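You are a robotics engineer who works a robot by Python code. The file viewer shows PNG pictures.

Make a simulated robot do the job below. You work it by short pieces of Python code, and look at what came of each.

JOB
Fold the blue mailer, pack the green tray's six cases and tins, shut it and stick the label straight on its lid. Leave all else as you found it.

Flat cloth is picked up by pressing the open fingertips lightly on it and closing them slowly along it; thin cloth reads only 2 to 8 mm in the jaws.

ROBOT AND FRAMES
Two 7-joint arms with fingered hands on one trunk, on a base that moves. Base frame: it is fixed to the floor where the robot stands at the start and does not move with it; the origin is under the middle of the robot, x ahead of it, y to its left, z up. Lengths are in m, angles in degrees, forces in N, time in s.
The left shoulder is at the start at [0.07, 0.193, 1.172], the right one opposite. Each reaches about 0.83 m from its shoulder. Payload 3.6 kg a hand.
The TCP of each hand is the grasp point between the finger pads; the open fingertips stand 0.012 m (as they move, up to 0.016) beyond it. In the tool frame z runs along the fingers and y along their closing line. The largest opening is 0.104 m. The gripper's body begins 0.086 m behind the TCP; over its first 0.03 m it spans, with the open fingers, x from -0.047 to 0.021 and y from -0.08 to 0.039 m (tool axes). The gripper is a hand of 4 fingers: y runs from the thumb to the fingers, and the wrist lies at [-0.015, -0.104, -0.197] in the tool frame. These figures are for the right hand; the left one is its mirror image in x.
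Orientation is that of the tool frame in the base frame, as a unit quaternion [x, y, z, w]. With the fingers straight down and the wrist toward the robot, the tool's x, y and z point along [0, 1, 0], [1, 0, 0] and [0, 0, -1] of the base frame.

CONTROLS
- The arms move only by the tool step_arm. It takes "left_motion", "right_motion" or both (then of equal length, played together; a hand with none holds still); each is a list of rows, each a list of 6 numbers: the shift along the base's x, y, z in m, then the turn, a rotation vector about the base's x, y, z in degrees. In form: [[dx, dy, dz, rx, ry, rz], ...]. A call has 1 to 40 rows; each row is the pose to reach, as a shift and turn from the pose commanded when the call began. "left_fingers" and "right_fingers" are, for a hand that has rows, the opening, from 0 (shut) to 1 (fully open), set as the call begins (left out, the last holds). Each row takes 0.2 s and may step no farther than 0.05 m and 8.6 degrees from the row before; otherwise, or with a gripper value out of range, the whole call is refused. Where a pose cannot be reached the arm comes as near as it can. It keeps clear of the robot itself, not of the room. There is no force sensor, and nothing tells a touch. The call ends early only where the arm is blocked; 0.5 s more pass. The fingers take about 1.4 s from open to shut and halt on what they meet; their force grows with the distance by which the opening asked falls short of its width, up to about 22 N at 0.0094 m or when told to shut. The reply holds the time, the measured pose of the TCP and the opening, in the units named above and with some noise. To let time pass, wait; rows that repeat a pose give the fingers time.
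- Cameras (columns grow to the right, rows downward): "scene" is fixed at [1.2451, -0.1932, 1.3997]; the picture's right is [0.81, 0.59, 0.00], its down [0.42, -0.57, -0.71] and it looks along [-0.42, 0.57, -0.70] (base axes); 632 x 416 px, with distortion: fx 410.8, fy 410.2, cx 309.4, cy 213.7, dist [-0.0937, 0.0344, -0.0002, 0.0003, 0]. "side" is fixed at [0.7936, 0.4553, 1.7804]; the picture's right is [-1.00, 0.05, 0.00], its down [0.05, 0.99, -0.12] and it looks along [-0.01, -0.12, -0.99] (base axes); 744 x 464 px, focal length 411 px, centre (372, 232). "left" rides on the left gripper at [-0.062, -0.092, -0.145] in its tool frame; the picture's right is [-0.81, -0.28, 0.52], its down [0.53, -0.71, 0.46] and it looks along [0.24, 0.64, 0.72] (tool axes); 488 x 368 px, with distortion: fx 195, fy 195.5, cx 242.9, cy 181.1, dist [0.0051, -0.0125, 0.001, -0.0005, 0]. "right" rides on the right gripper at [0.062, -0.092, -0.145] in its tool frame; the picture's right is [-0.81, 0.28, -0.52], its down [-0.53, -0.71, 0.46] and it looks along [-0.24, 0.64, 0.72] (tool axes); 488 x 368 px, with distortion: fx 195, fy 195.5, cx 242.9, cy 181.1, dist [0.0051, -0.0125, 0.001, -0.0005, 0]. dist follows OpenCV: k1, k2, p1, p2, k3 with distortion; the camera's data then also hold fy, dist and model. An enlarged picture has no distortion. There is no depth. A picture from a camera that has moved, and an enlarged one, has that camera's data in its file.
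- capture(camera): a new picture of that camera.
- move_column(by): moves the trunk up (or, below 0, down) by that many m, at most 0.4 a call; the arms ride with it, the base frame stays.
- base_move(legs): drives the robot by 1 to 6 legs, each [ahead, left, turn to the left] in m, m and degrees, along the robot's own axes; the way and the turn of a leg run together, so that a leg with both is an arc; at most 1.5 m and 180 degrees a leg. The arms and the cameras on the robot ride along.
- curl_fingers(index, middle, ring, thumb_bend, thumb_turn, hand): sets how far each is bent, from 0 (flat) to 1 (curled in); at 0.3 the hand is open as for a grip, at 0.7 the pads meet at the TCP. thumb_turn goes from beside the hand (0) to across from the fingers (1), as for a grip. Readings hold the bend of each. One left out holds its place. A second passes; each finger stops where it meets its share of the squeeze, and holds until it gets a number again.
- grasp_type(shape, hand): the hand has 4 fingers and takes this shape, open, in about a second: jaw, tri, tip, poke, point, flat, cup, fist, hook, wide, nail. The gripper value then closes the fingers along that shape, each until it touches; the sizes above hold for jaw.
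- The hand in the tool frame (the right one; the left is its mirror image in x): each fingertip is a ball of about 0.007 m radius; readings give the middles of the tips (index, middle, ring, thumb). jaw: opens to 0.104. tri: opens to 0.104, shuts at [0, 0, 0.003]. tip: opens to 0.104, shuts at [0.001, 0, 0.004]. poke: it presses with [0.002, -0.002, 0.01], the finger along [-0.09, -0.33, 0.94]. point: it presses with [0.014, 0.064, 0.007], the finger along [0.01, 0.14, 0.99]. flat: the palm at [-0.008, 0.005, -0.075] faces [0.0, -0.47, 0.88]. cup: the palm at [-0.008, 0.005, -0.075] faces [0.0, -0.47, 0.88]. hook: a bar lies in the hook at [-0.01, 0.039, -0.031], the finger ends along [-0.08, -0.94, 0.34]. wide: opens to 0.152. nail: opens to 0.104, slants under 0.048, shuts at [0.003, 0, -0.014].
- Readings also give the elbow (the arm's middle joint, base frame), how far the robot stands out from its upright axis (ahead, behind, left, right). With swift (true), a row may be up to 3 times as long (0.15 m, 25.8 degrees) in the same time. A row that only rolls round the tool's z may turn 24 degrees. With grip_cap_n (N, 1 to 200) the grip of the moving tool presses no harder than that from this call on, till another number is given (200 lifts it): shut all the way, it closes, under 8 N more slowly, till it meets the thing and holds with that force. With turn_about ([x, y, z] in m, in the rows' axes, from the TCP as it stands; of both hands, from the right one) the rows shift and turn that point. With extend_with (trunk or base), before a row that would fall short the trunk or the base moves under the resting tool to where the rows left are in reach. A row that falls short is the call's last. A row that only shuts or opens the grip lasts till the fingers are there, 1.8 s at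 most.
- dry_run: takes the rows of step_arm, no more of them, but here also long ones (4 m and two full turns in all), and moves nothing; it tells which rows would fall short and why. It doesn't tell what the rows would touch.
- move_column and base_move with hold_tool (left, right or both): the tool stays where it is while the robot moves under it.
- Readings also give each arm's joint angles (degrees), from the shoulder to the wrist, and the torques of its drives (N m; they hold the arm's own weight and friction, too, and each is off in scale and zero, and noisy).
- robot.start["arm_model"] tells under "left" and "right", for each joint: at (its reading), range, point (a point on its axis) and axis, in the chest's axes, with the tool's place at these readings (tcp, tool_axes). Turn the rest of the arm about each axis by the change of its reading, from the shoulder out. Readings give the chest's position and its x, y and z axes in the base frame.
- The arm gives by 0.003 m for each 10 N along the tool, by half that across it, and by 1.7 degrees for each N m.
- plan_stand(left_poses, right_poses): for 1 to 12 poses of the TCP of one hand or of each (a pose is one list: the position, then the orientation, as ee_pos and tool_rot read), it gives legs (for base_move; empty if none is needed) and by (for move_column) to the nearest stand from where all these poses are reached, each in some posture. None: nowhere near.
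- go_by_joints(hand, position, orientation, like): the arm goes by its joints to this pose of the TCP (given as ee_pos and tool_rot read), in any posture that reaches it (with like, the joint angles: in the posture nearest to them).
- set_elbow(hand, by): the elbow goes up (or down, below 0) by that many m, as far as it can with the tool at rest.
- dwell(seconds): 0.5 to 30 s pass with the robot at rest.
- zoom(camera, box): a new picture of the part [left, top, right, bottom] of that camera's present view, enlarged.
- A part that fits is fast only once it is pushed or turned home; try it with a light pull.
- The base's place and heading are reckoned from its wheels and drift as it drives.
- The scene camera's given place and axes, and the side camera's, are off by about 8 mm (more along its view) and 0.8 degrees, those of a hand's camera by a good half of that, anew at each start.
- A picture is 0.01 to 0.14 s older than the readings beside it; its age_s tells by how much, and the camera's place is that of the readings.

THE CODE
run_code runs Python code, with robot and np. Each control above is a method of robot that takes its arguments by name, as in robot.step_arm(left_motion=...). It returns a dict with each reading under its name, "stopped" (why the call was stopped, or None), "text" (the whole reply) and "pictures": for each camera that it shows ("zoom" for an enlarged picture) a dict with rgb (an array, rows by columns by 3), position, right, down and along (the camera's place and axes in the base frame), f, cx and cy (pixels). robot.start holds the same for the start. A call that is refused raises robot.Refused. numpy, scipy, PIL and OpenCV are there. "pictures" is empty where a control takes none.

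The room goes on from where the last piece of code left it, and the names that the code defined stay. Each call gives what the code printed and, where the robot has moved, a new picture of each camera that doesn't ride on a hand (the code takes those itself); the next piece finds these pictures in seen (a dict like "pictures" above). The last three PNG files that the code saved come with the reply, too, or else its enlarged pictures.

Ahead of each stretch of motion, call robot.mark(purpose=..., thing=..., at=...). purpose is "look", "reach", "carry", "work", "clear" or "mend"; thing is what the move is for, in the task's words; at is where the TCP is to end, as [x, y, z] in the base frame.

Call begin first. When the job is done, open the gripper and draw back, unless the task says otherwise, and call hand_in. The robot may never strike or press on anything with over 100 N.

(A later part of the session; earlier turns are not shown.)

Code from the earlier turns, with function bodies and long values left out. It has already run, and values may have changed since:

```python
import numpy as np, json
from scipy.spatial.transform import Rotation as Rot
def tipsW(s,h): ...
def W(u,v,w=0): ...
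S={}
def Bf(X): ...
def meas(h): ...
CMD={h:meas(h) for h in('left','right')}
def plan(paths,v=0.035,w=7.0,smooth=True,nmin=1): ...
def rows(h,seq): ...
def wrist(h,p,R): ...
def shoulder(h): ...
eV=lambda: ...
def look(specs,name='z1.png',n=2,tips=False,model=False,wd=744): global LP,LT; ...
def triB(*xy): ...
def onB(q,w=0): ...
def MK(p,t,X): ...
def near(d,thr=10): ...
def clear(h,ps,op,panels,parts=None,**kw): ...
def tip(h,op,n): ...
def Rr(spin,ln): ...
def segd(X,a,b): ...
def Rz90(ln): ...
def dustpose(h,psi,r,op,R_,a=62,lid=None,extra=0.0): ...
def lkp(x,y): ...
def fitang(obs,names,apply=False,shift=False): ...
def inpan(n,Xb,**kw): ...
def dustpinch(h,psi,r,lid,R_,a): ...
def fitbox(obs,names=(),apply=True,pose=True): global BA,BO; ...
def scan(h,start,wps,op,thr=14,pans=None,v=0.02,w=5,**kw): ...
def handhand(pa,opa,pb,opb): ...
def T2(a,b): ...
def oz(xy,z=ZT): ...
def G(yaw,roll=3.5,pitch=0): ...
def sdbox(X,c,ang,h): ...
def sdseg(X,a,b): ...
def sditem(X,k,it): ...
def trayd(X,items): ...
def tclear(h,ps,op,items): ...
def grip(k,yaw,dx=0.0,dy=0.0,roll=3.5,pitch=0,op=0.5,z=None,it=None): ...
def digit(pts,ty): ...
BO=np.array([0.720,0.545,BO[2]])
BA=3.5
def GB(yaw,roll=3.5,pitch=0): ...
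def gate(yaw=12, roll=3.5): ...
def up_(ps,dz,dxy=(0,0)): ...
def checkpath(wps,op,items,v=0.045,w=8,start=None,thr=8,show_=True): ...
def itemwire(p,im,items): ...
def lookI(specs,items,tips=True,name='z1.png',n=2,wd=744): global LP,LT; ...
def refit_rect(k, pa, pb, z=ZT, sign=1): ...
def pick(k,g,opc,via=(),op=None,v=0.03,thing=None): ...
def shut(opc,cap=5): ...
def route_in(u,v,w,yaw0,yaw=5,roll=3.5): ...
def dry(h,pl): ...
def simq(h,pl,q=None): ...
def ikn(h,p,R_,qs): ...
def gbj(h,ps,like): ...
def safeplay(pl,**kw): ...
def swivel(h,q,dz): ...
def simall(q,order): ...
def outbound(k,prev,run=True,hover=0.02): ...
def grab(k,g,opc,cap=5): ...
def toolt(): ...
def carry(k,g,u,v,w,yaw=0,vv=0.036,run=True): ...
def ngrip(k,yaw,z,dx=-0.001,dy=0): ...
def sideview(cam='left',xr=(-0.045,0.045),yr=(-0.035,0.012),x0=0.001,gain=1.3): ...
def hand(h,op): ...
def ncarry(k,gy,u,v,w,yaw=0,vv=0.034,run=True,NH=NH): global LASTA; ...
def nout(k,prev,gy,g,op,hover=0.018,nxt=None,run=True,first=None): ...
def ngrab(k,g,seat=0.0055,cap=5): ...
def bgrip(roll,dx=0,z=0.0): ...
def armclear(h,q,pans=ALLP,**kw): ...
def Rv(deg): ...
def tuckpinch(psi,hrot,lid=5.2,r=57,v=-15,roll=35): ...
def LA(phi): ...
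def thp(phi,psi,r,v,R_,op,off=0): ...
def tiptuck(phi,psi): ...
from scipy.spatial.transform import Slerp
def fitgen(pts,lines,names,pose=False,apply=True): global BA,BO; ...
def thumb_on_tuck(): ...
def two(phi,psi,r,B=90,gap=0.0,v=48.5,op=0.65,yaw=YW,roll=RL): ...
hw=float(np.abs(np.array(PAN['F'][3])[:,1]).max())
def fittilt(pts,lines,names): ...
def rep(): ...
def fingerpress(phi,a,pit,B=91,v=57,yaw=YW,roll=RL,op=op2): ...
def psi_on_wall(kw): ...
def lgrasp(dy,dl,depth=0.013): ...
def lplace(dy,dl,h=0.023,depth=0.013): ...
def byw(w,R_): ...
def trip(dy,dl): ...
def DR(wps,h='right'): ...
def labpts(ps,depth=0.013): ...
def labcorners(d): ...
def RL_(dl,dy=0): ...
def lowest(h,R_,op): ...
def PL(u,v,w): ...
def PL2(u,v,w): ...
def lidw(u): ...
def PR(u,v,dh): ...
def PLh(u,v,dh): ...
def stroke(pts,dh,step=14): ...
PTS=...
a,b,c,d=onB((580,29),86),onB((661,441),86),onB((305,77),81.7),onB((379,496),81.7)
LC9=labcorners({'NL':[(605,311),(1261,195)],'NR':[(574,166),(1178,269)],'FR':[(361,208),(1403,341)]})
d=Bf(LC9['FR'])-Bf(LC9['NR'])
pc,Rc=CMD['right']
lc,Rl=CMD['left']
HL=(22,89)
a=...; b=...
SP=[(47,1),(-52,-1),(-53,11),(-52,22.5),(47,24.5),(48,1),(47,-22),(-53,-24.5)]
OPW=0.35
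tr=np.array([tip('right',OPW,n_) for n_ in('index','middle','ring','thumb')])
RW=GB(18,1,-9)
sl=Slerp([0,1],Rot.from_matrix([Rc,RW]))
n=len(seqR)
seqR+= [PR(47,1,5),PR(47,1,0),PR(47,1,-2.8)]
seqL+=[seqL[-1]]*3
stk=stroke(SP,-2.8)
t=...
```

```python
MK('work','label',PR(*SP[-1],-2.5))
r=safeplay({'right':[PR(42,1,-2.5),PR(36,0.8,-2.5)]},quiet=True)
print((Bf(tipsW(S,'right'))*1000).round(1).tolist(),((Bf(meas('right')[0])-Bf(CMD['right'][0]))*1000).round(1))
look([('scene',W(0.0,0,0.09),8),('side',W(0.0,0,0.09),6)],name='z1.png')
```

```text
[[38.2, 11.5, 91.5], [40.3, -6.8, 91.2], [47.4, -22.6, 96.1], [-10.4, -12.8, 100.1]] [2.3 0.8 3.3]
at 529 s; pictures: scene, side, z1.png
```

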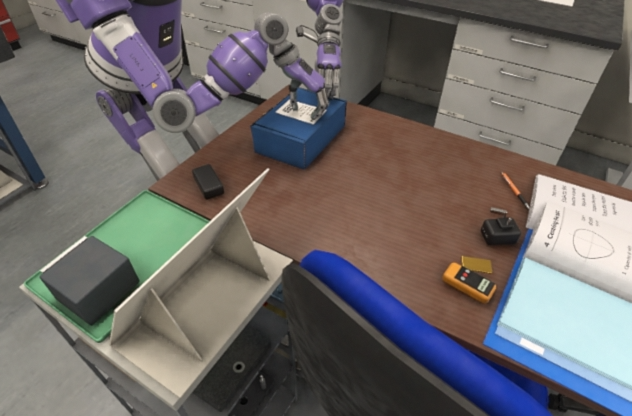

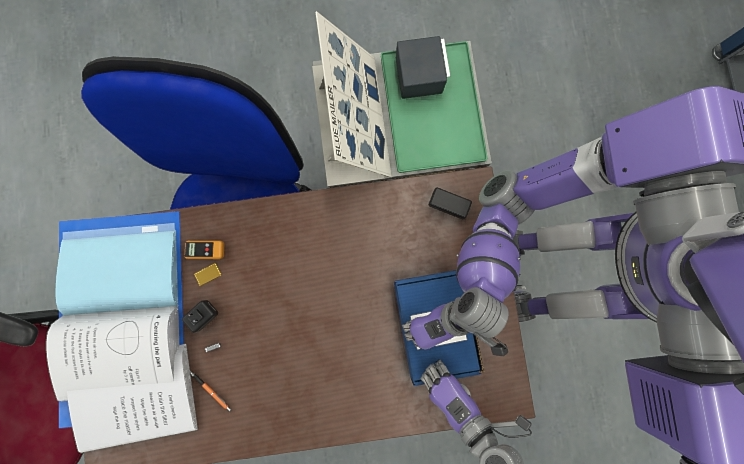

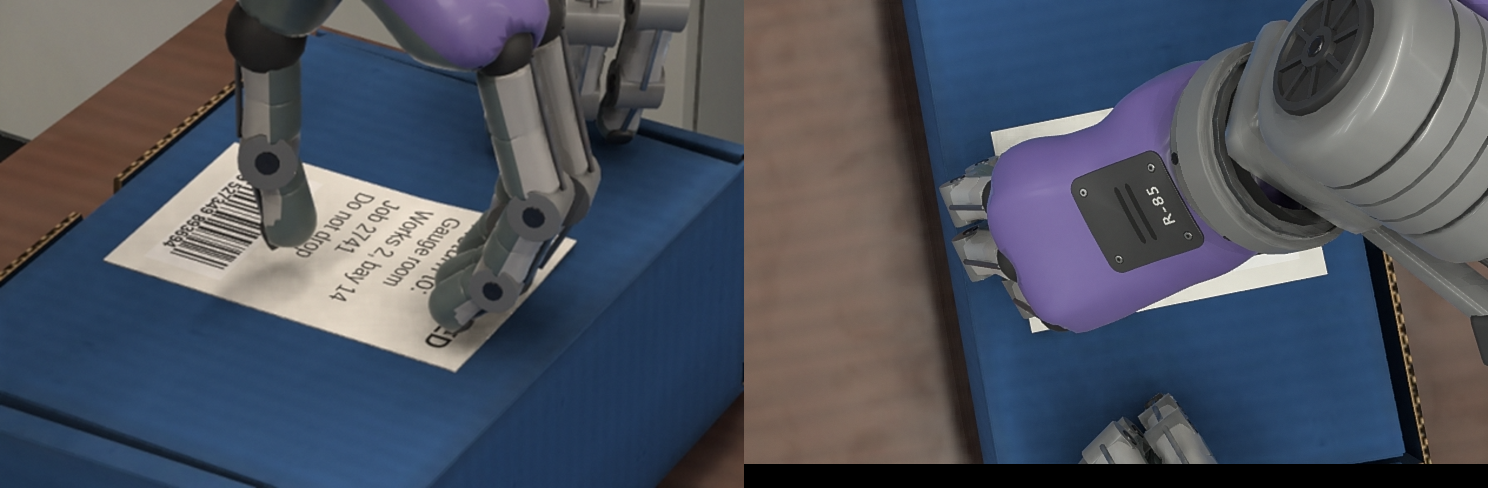

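```python
s1=stroke([(36,0.8),(-54,-1)],-2.6,step=12)
r=safeplay({'right':s1},quiet=True)
print((Bf(tipsW(S,'right'))*1000).round(1).tolist(),((Bf(meas('right')[0])-Bf(CMD['right'][0]))*1000).round(1),((Bf(meas('left')[0])-Bf(CMD['left'][0]))*1000).round(1),S['right_joint angles'])
look([('scene',W(0.0,0,0.09),8),('side',W(0.0,0,0.09),6)],name='z1.png')
```

```text
[[-56.2, 7.4, 92.7], [-52.0, -9.2, 92.6], [-44.9, -25.1, 97.5], [-102.7, -15.2, 101.6]] [0.  0.2 2.1] [-1.9 -1.4  2.8] [59.9, 10.1, -66.7, 126.1, 13.4, -108.2, 54.0]
at 531 s; pictures: scene, side, z1.png
```

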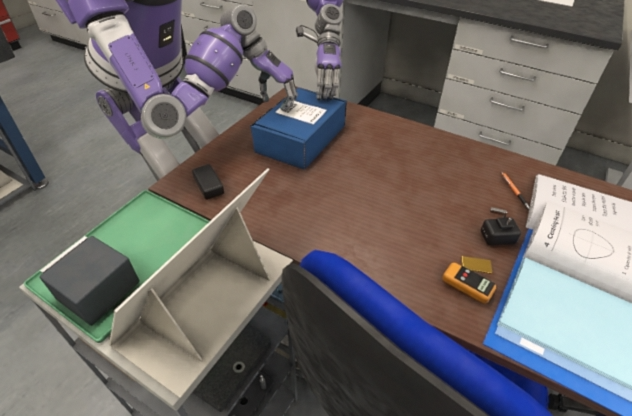

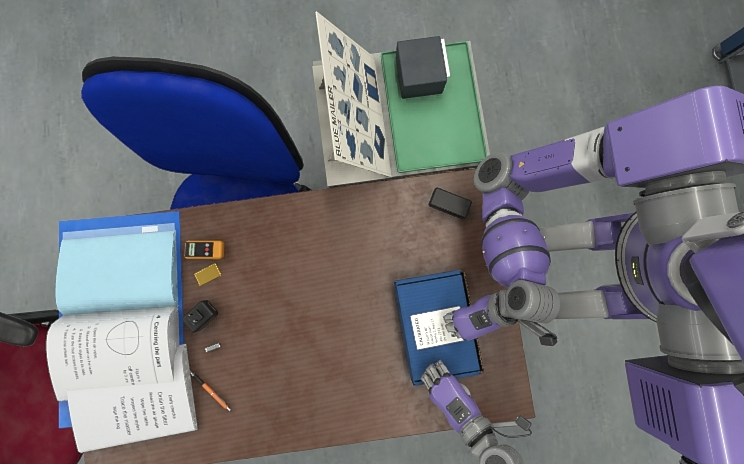

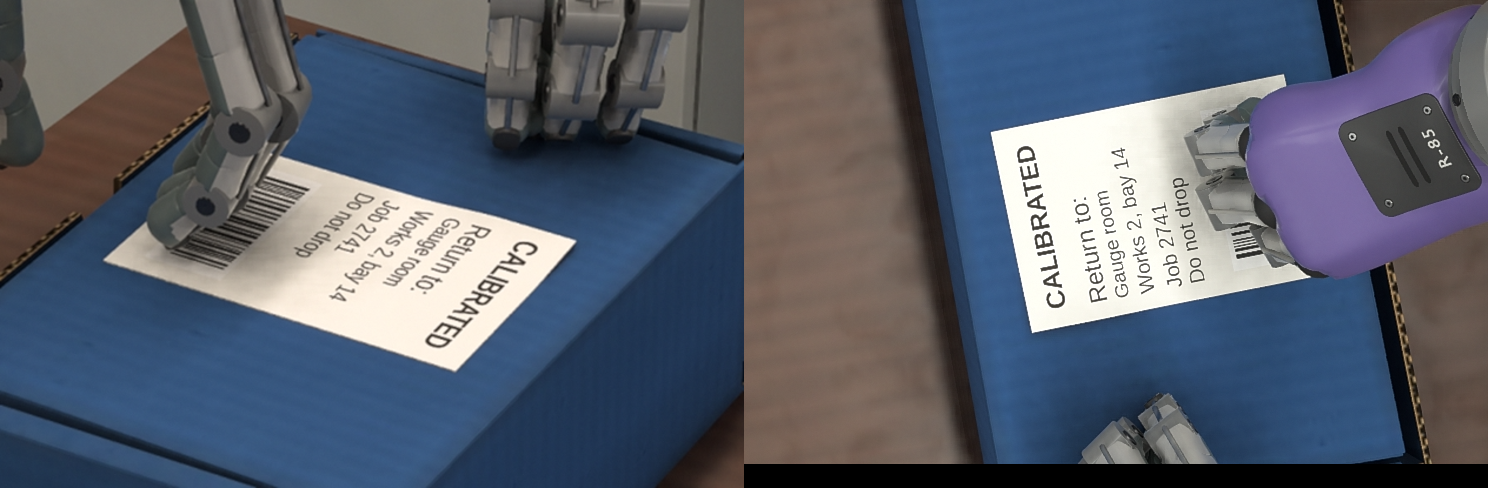

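```python
s2=stroke([(-54,-1),(-54,23.5),(50,26),(49,-23),(-55,-25)],-3.0,step=13)
print(len(s2),'hh %.0f'%(1000*min(handhand(CMD['left'],0,b,OPW) for b in s2)))
MK('work','label',s2[-1])
r=safeplay({'right':s2},quiet=True)
print((Bf(tipsW(S,'right'))*1000).round(1).tolist(),((Bf(meas('right')[0])-Bf(CMD['right'][0]))*1000).round(1),((Bf(meas('left')[0])-Bf(CMD['left'][0]))*1000).round(1),S['right_joint angles'])
look([('scene',W(0.0,0,0.09),8),('side',W(0.0,0,0.09),6),('left',W(0.0,0,0.085),2.5),('right',W(0.0,0,0.085),2.2)],name='z1.png')
```

```text
22 hh 15
[[-57.9, -18.2, 89.2], [-53.1, -34.6, 88.4], [-45.9, -50.4, 93.3], [-103.7, -40.6, 97.8]] [-0.  -1.2 -1.6] [ 0.1 -0.1  2.9] [61.3, 15.4, -67.3, 129.0, 16.9, -106.8, 55.7]
at 536 s; pictures: scene, side, z1.png
```

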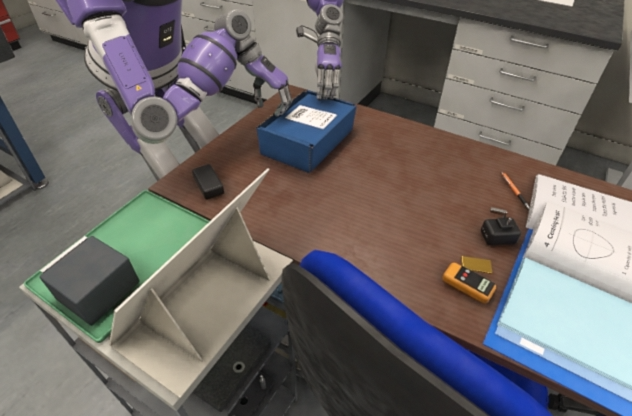

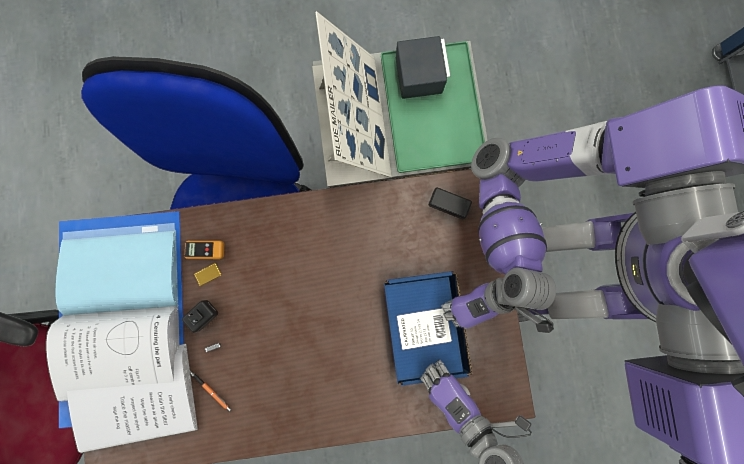

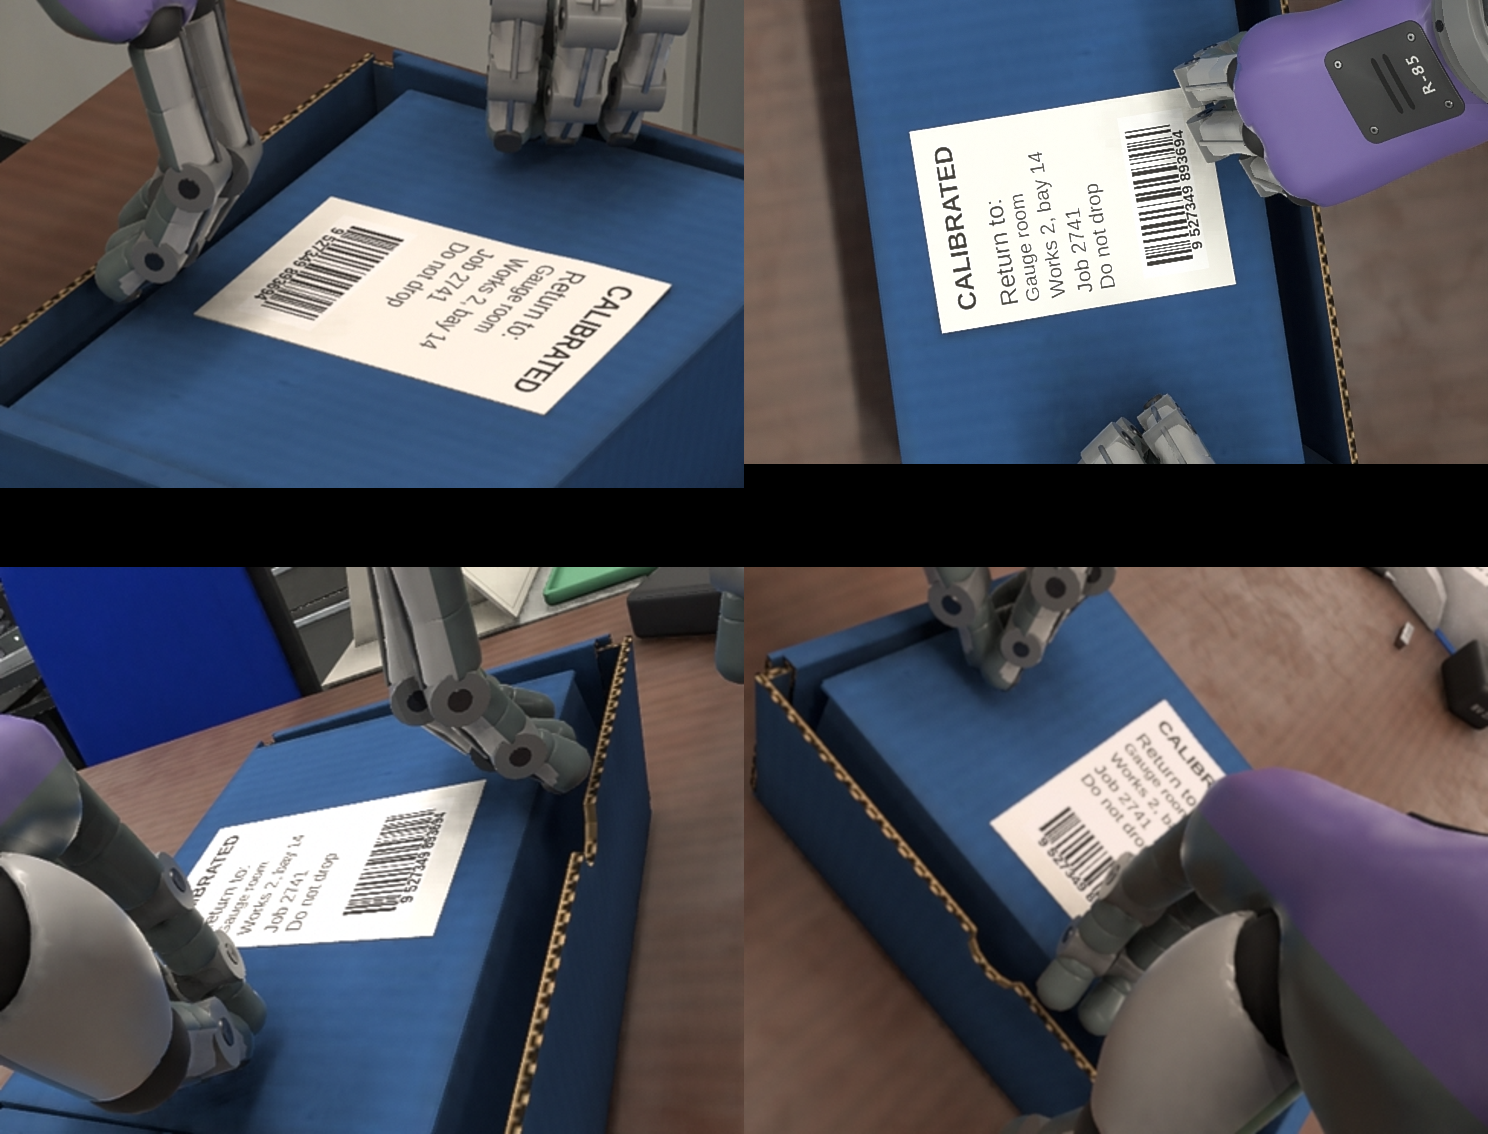

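```python
look([('side',W(0.022,0,0.082),3.6),('scene',W(0.022,0,0.07),4.2)],name='z2.png',wd=900)
```

```text
at 536 s; pictures: z2.png
```

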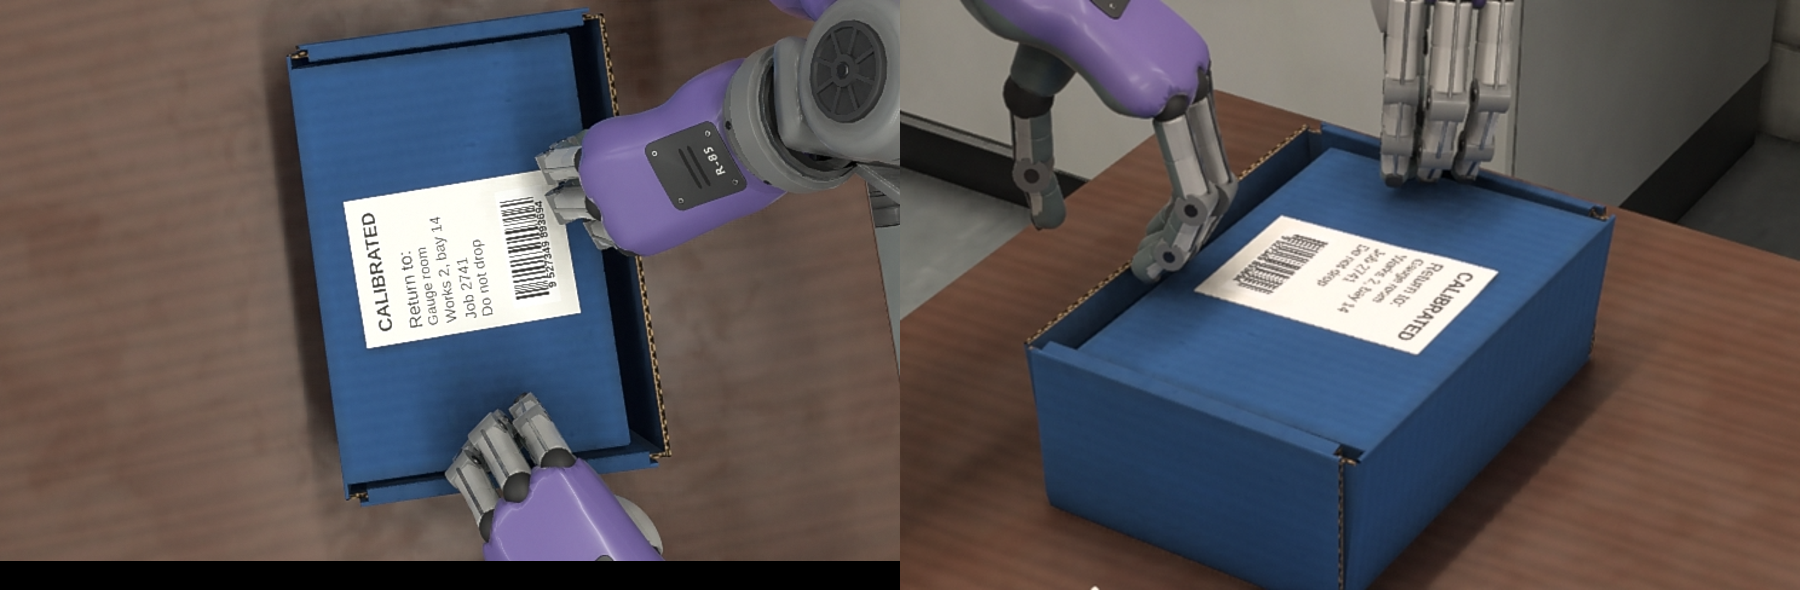

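```python
PTS=[(('lid',306.8,-106.8),(568,33)),(('lid',306.8,106.8),(629,444)),(('F',-157,-hw),(601,17)),(('F',-157,hw),(669,456)),(('B',157.5,-hw),(289,58)),(('B',157.5,hw),(346,498)),
(('lid',306.8,106.8),(1331,148)),(('F',-157,-hw),(1028,343)),(('B',157.5,-hw),(1360,461)),(('B',157.5,hw),(1614,217)),(('F',-157,hw),(1306,127)),(('oR',-77.5,-118),(1051,506))]
fitgen(PTS,[],['B','lid','F'],pose=True,apply=True); rep(); print(BO,BA)
LC10=labcorners({'NL':[(580,312),(1281,215)],'FL':[(367,348),(1498,270)],'FR':[(343,202),(1418,354)]})
print(triB((629,444),(1331,148)))
print((Bf(tipsW(S,'left'))*1000).round(1).tolist())
look([('scene',W(-0.07,0.09,0.075),10),('left',W(-0.07,0.07,0.07),2.2),('right',W(-0.07,0.09,0.07),3),('side',W(-0.06,0.09,0.07),8)],name='z1.png')
```

```text
{'B': 85.3, 'lid': 96.2, 'F': 83.6, 'du': 22.5, 'dv': -3.3, 'dt': -2.5} res mm [-0.5, 0.7, 0.1, -0.0, -0.1, -1.3, -0.0, 0.1, -0.6, -1.0, 0.7, 0.9, 0.3, -0.1, -0.7, 0.5, -0.6, 0.3, -0.0, -0.5, 0.7, -0.8, 0.3, -0.7]
phi -1.5 (np.float64(-23.2), np.float64(-42.8), np.float64(-58.6)) hinge [82.9  0.  79.9] crease [-66.4   0.   76.1] tip [-64.5   0.    1.6] wall [-85.2   0.   79.2]
[[-80.0, -18.0, 89.0], [-74.0, -35.0, 88.0], [-66.0, -50.0, 93.0], [-124.0, -43.0, 98.0]] [-100.  -31.   98.] [-100.  -33.   97.]
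[0.688  0.5766 0.7419] 4.578533231100112
NL [0.6343 0.6092 0.8201] [0.1 0.1] tool [47.5 72.4  7.9] box [-50.9  36.8  78.2]
FL [0.747  0.6212 0.8251] [0.1 0.1] tool [ 10.4 177.5 -13.5] box [62.4 39.8 83.2]
FR [0.7552 0.5463 0.8232] [0.2 0.2] tool [-60.9 153.5  -8.3] box [ 64.6 -35.5  81.3]
(array([-66.4, 106.7,  76. ]), array([0.2, 0.2]))
[[-13.6, 80.4, 94.6], [-2.9, 94.1, 91.5], [12.2, 103.8, 92.5], [-13.2, 90.2, 93.4]]
at 536 s; pictures: z1.png
```

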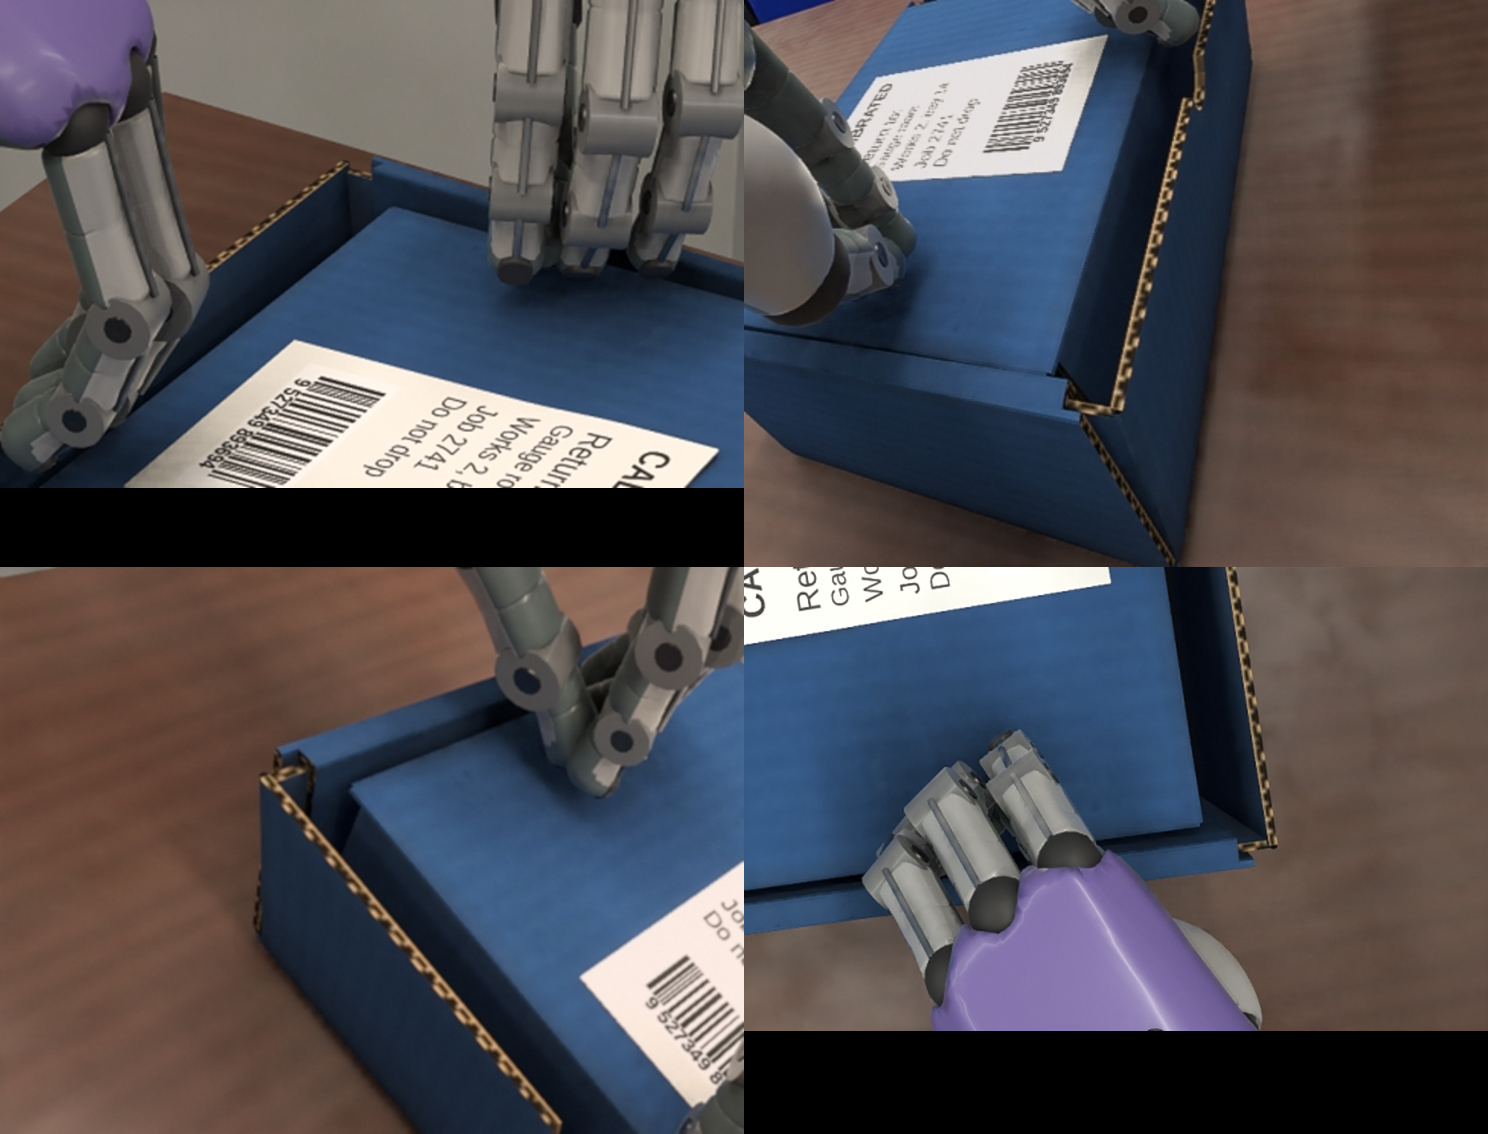

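```python
def lidw(u): return 81.15-(82.9-u)*np.tan(np.radians(1.5))
RW=GB(20,1,-9)
p1=plan({'right':[PR(-62,-20,17),PR(10,8,22),PR(56,25.5,13)]},0.03,7,True,1)['right']+[PR(59.5,26.7,4),PR(59.5,26.7,0),PR(59.5,26.7,-2.3),PR(54,26.6,-2.3),PR(44,26.4,-2.2),PR(33,26.2,-2.2),PR(24,26,-2.2)]
p2=[PR(24,23,6),PR(36,3,12),PR(52,-17,9),PR(58.5,-22.7,3),PR(58.5,-22.7,-0.5),PR(58.5,-22.7,-2.3)]+[PR(53,-22.8,-2.3)]+stroke([(53,-22.8),(-45,-25)],-2.4,step=12)
for b in p1[:6]: print((Bf(b[0])*1000).round(),near(clear('right',b,OPW,['lid','F','T']),9))
print('hh %.0f'%(1000*min(handhand(CMD['left'],0,b,OPW) for b in p1+p2)),'thumb/F',min(clear('right',b,OPW,['F'],['thumb'])[('thumb','F')] for b in p1+p2),len(p1),len(p2),DR(p1+p2))
MK('work','label',p1[-1])
r=safeplay({'right':p1},quiet=True)
print((Bf(tipsW(S,'right'))*1000).round(1).tolist(),((Bf(meas('right')[0])-Bf(CMD['right'][0]))*1000).round(1),((Bf(meas('left')[0])-Bf(CMD['left'][0]))*1000).round(1))
look([('scene',W(0.02,0,0.08),8),('side',W(0.0,0,0.08),4),('right',W(0.04,0.02,0.08),2.5)],name='z1.png',model=True)
```

```text
[-77. -23. 112.] {}
[-49. -12. 116.] {}
[-22.  -1. 117.] {}
[  5.   9. 116.] {}
[ 32.  19. 109.] {}
[ 36.  21. 100.] {'index/lid': 5.2, 'middle/lid': 4.8, 'ring/lid': 8.3}
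hh 36 thumb/F 5.57708977051025 12 15 OK
[[25.2, 34.6, 88.8], [29.2, 18.3, 87.7], [36.9, 2.8, 92.8], [-21.2, 10.6, 96.8]] [2.9 0.7 2.6] [-0.  -0.2  2.8]
at 539 s; pictures: scene, side, z1.png
```

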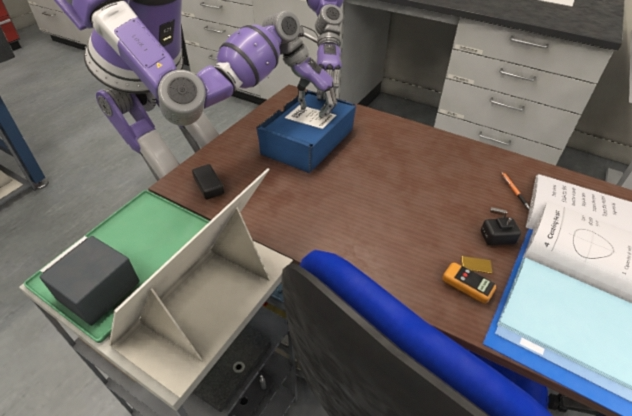

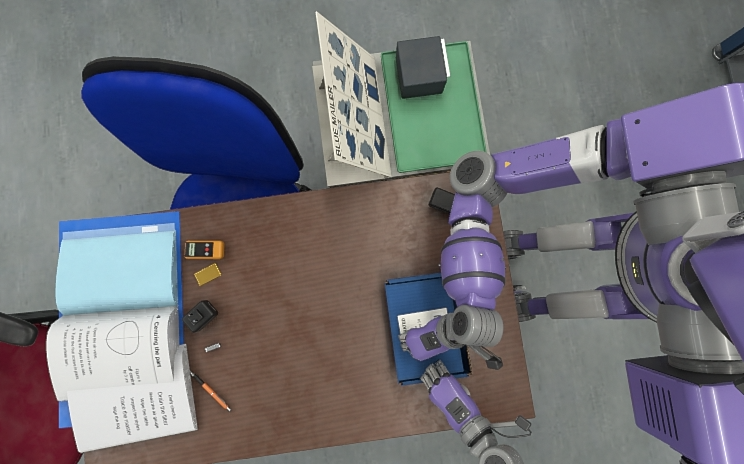

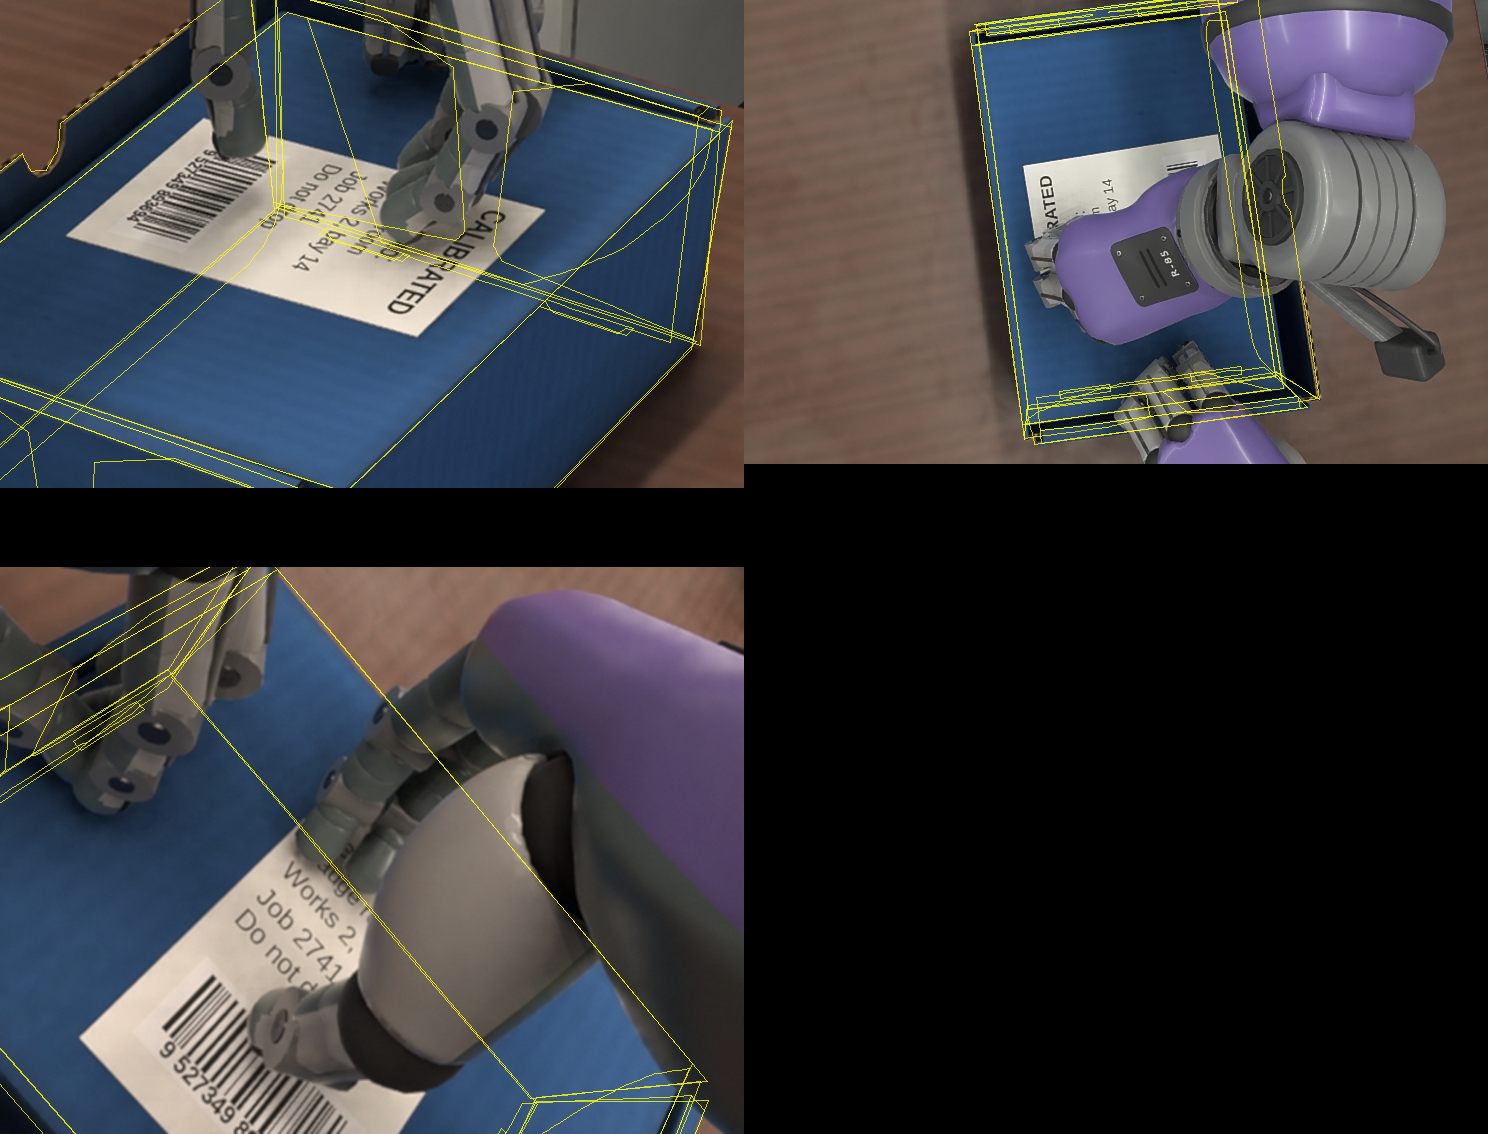

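```python
p2=p2[:-1]+[PR(-40,-24.9,-2.6),PR(-46,-25,-2.6)]
MK('work','label',p2[-1])
r=safeplay({'right':p2},quiet=True)
print((Bf(tipsW(S,'right'))*1000).round(1).tolist(),((Bf(meas('right')[0])-Bf(CMD['right'][0]))*1000).round(1),((Bf(meas('left')[0])-Bf(CMD['left'][0]))*1000).round(1))
look([('scene',W(0.01,0,0.08),9),('side',W(0.0,0,0.08),6),('left',W(0.0,0.0,0.08),2.6),('right',W(0.01,0.02,0.08),2.2)],name='z1.png')
```

```text
[[-48.4, -17.5, 87.2], [-43.2, -33.4, 86.2], [-35.5, -48.9, 91.2], [-93.6, -41.3, 95.4]] [ 0.5 -0.1  3.4] [-0.  -0.2  3. ]
at 543 s; pictures: scene, side, z1.png
```

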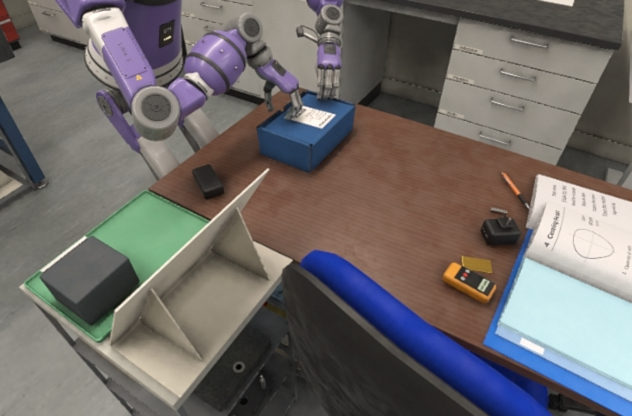

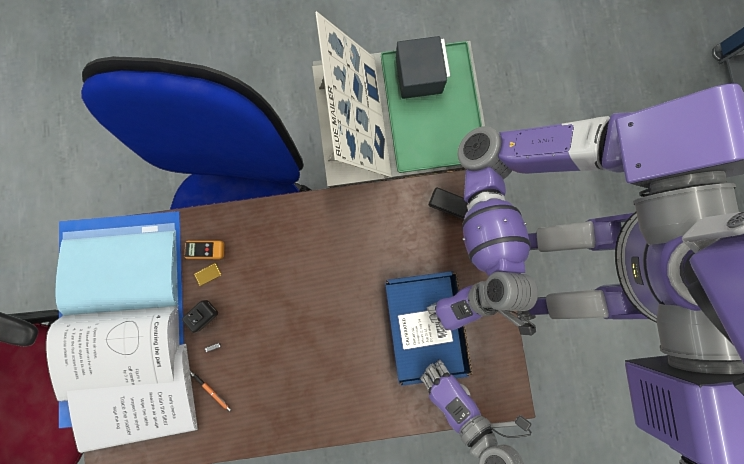

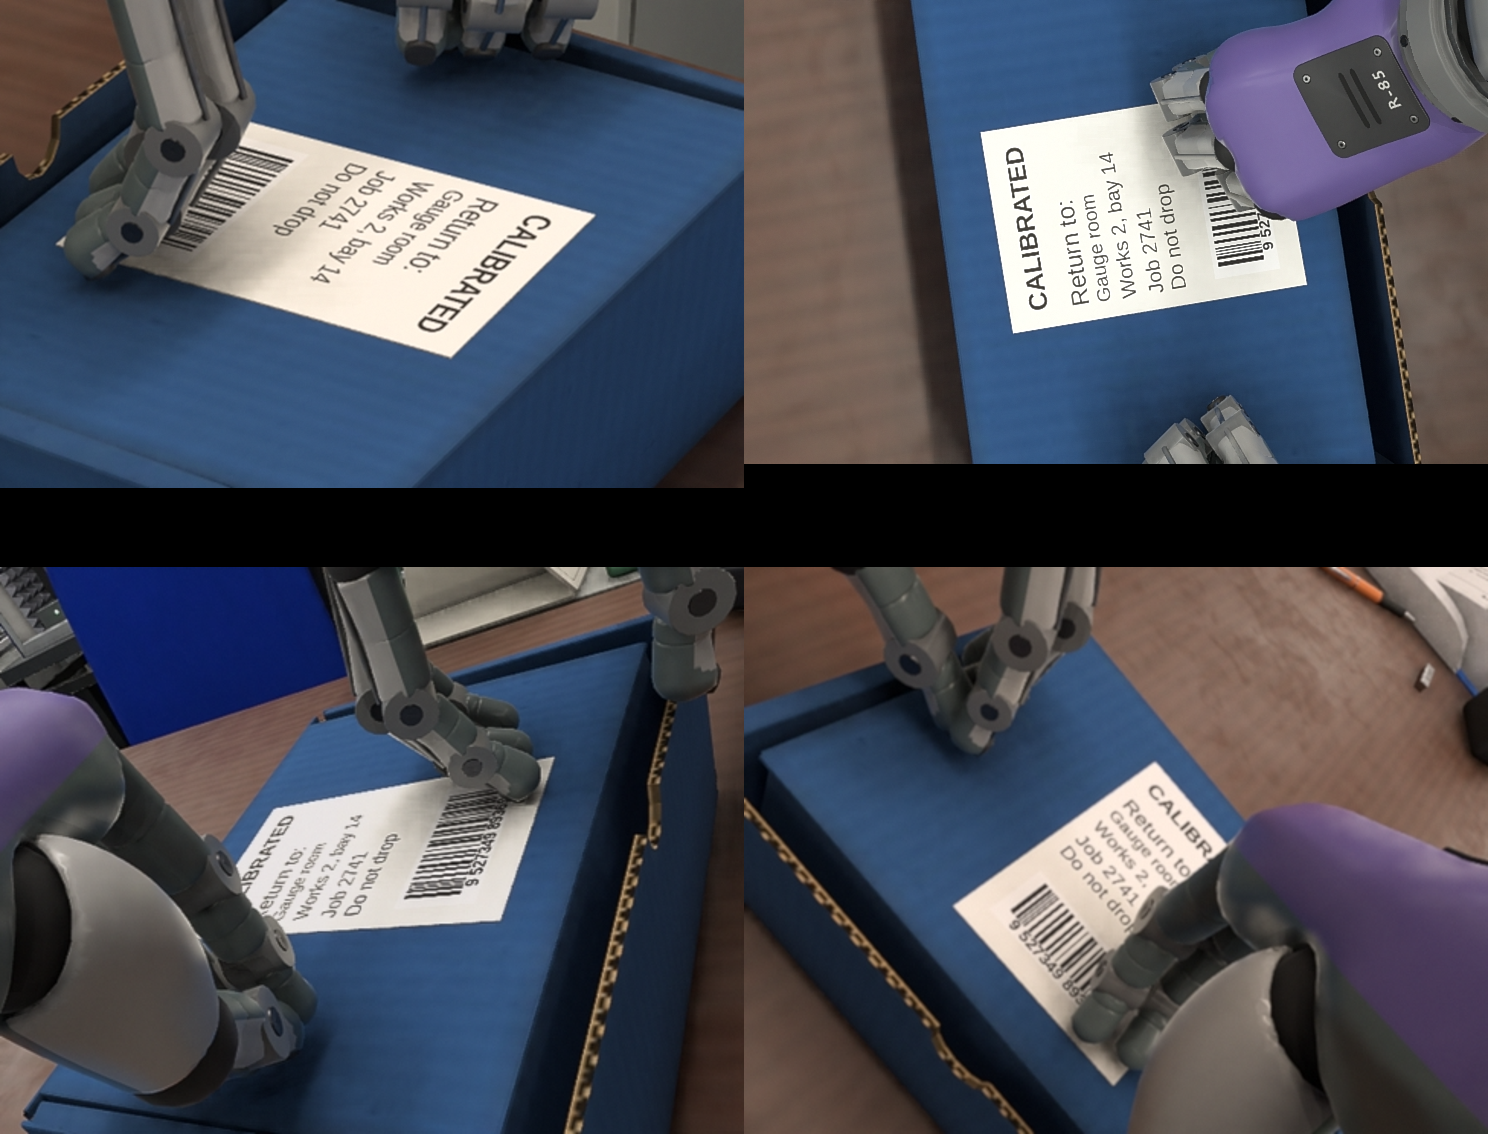

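```python
LC11=labcorners({'FL':[(595,214),(1013,333)],'FR':[(451,358),(980,132)],'NL':[(1307,284),(500,920),(953,906)],'NR':[(56,245),(554,757),(1113,1085)]})
print([round(lidw(Bf(v)[0]*1000),1) for v in LC11.values()])
pc,Rc=CMD['right']; lc,Rl=CMD['left']
RE=(W(-0.045,-0.135,0.185),GB(20,12,25)); LE=(W(-0.02,0.21,0.20),GB(-50,-12,20))
wr=[(pc+[0,0,0.03],Rc),(W(-0.058,-0.07,0.165),GB(20,6,8)),RE]; wl=[(lc+[0,0,0.035]+eV()*0.004,Rl),(W(-0.015,0.15,0.175),Rl),LE]
pl=plan({'left':wl,'right':wr},0.028,7,True,1)
print(len(pl['right']),min(np.linalg.norm(wrist('right',*p_)-shoulder('right')) for p_ in pl['right']))
for i,(a,b) in enumerate(zip(pl['left'],pl['right'])):
    print(near(clear('left',a,min(1,0.15*(i+1)),['lid','sL','oL']),15),near(clear('right',b,min(1,0.35+0.15*(i+1)),['lid','F','sR']),15),'hh %.0f'%(1000*handhand(a,min(1,0.15*(i+1)),b,min(1,0.35+0.15*(i+1)))))
print(robot.dry_run(left_motion=rows('left',pl['left']),right_motion=rows('right',pl['right']))['text'][:300])
```

```text
FL [0.7439 0.6213 0.8232] [0. 0.] tool [ 22.4 145.5  -8.3] box [59.3 40.1 81.3]
FR [0.752 0.546 0.823] [0. 0.] tool [-49.4 121.5  -4.8] box [ 61.4 -35.6  81.1]
NL [0.63   0.6099 0.8187] [1.  1.1 1. ] tool [59.8 39.2 12.3] box [-55.1  37.8  76.8]
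NR [0.6377 0.5355 0.8187] [0.5 0.9 0.7] tool [-10.9  15.2  15.6] box [-53.4 -36.9  76.8]
[np.float64(80.5), np.float64(80.6), np.float64(77.5), np.float64(77.6)]
7 0.2136387783547325
{} {} hh 68
{} {} hh 78
{} {} hh 106
{} {} hh 139
{} {} hh 176
{} {} hh 218
{} {} hh 266
right hand would fall short: row 5, 6, 7 (row 5: joint 4 at its end (1 is at the shoulder); short by 0.009 m and 3.0 degrees; the last pose is in reach with the trunk moved by 0.05 m; with extend_with the robot looks for a place from which the rows are in reach)
left fingertips at the last pose, as
at 543 s; pictures: scene, side
```

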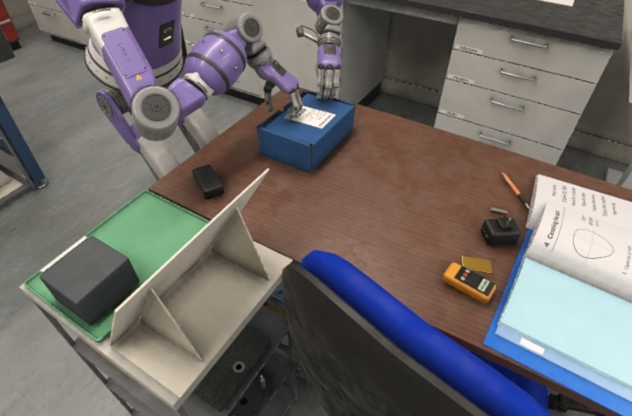

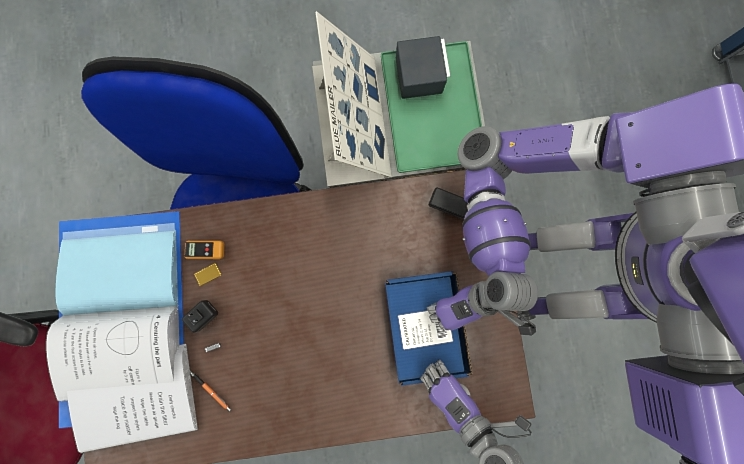

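```python
RE=(W(0.035,-0.185,0.19),GB(15,6,15))
wr=[(pc+[0,0,0.03],Rc),(W(-0.035,-0.08,0.168),GB(19,3,0)),RE]
pl=plan({'left':wl,'right':wr},0.032,7,True,1)
print(len(pl['right']),min(np.linalg.norm(wrist('right',*p_)-shoulder('right')) for p_ in pl['right']),RE[0])
print([({**near(clear('left',a,min(1,0.15*(i+1)),['lid','sL','oL']),15),**near(clear('right',b,min(1,0.35+0.15*(i+1)),['lid','F','sR']),15)},near(tclear('right',b,1.0,{}),40)) for i,(a,b) in enumerate(zip(pl['left'],pl['right']))])
MK('clear','blue mailer',RE)
r=safeplay(pl,lf=1.0,rf=1.0,quiet=True)
print(S['left_opening'],S['right_opening'])
look([('side',W(0.0,0,0.082),3.6),('scene',W(0.0,0,0.07),4.2)],name='z2.png',wd=900)
```

```text
8 0.2748917555740965 [0.7376 0.395  0.9319]
[({}, {}), ({}, {}), ({}, {}), ({}, {}), ({}, {}), ({}, {}), ({}, {}), ({}, {})]
0.0981 0.0991
at 545 s; pictures: scene, side, z2.png
```

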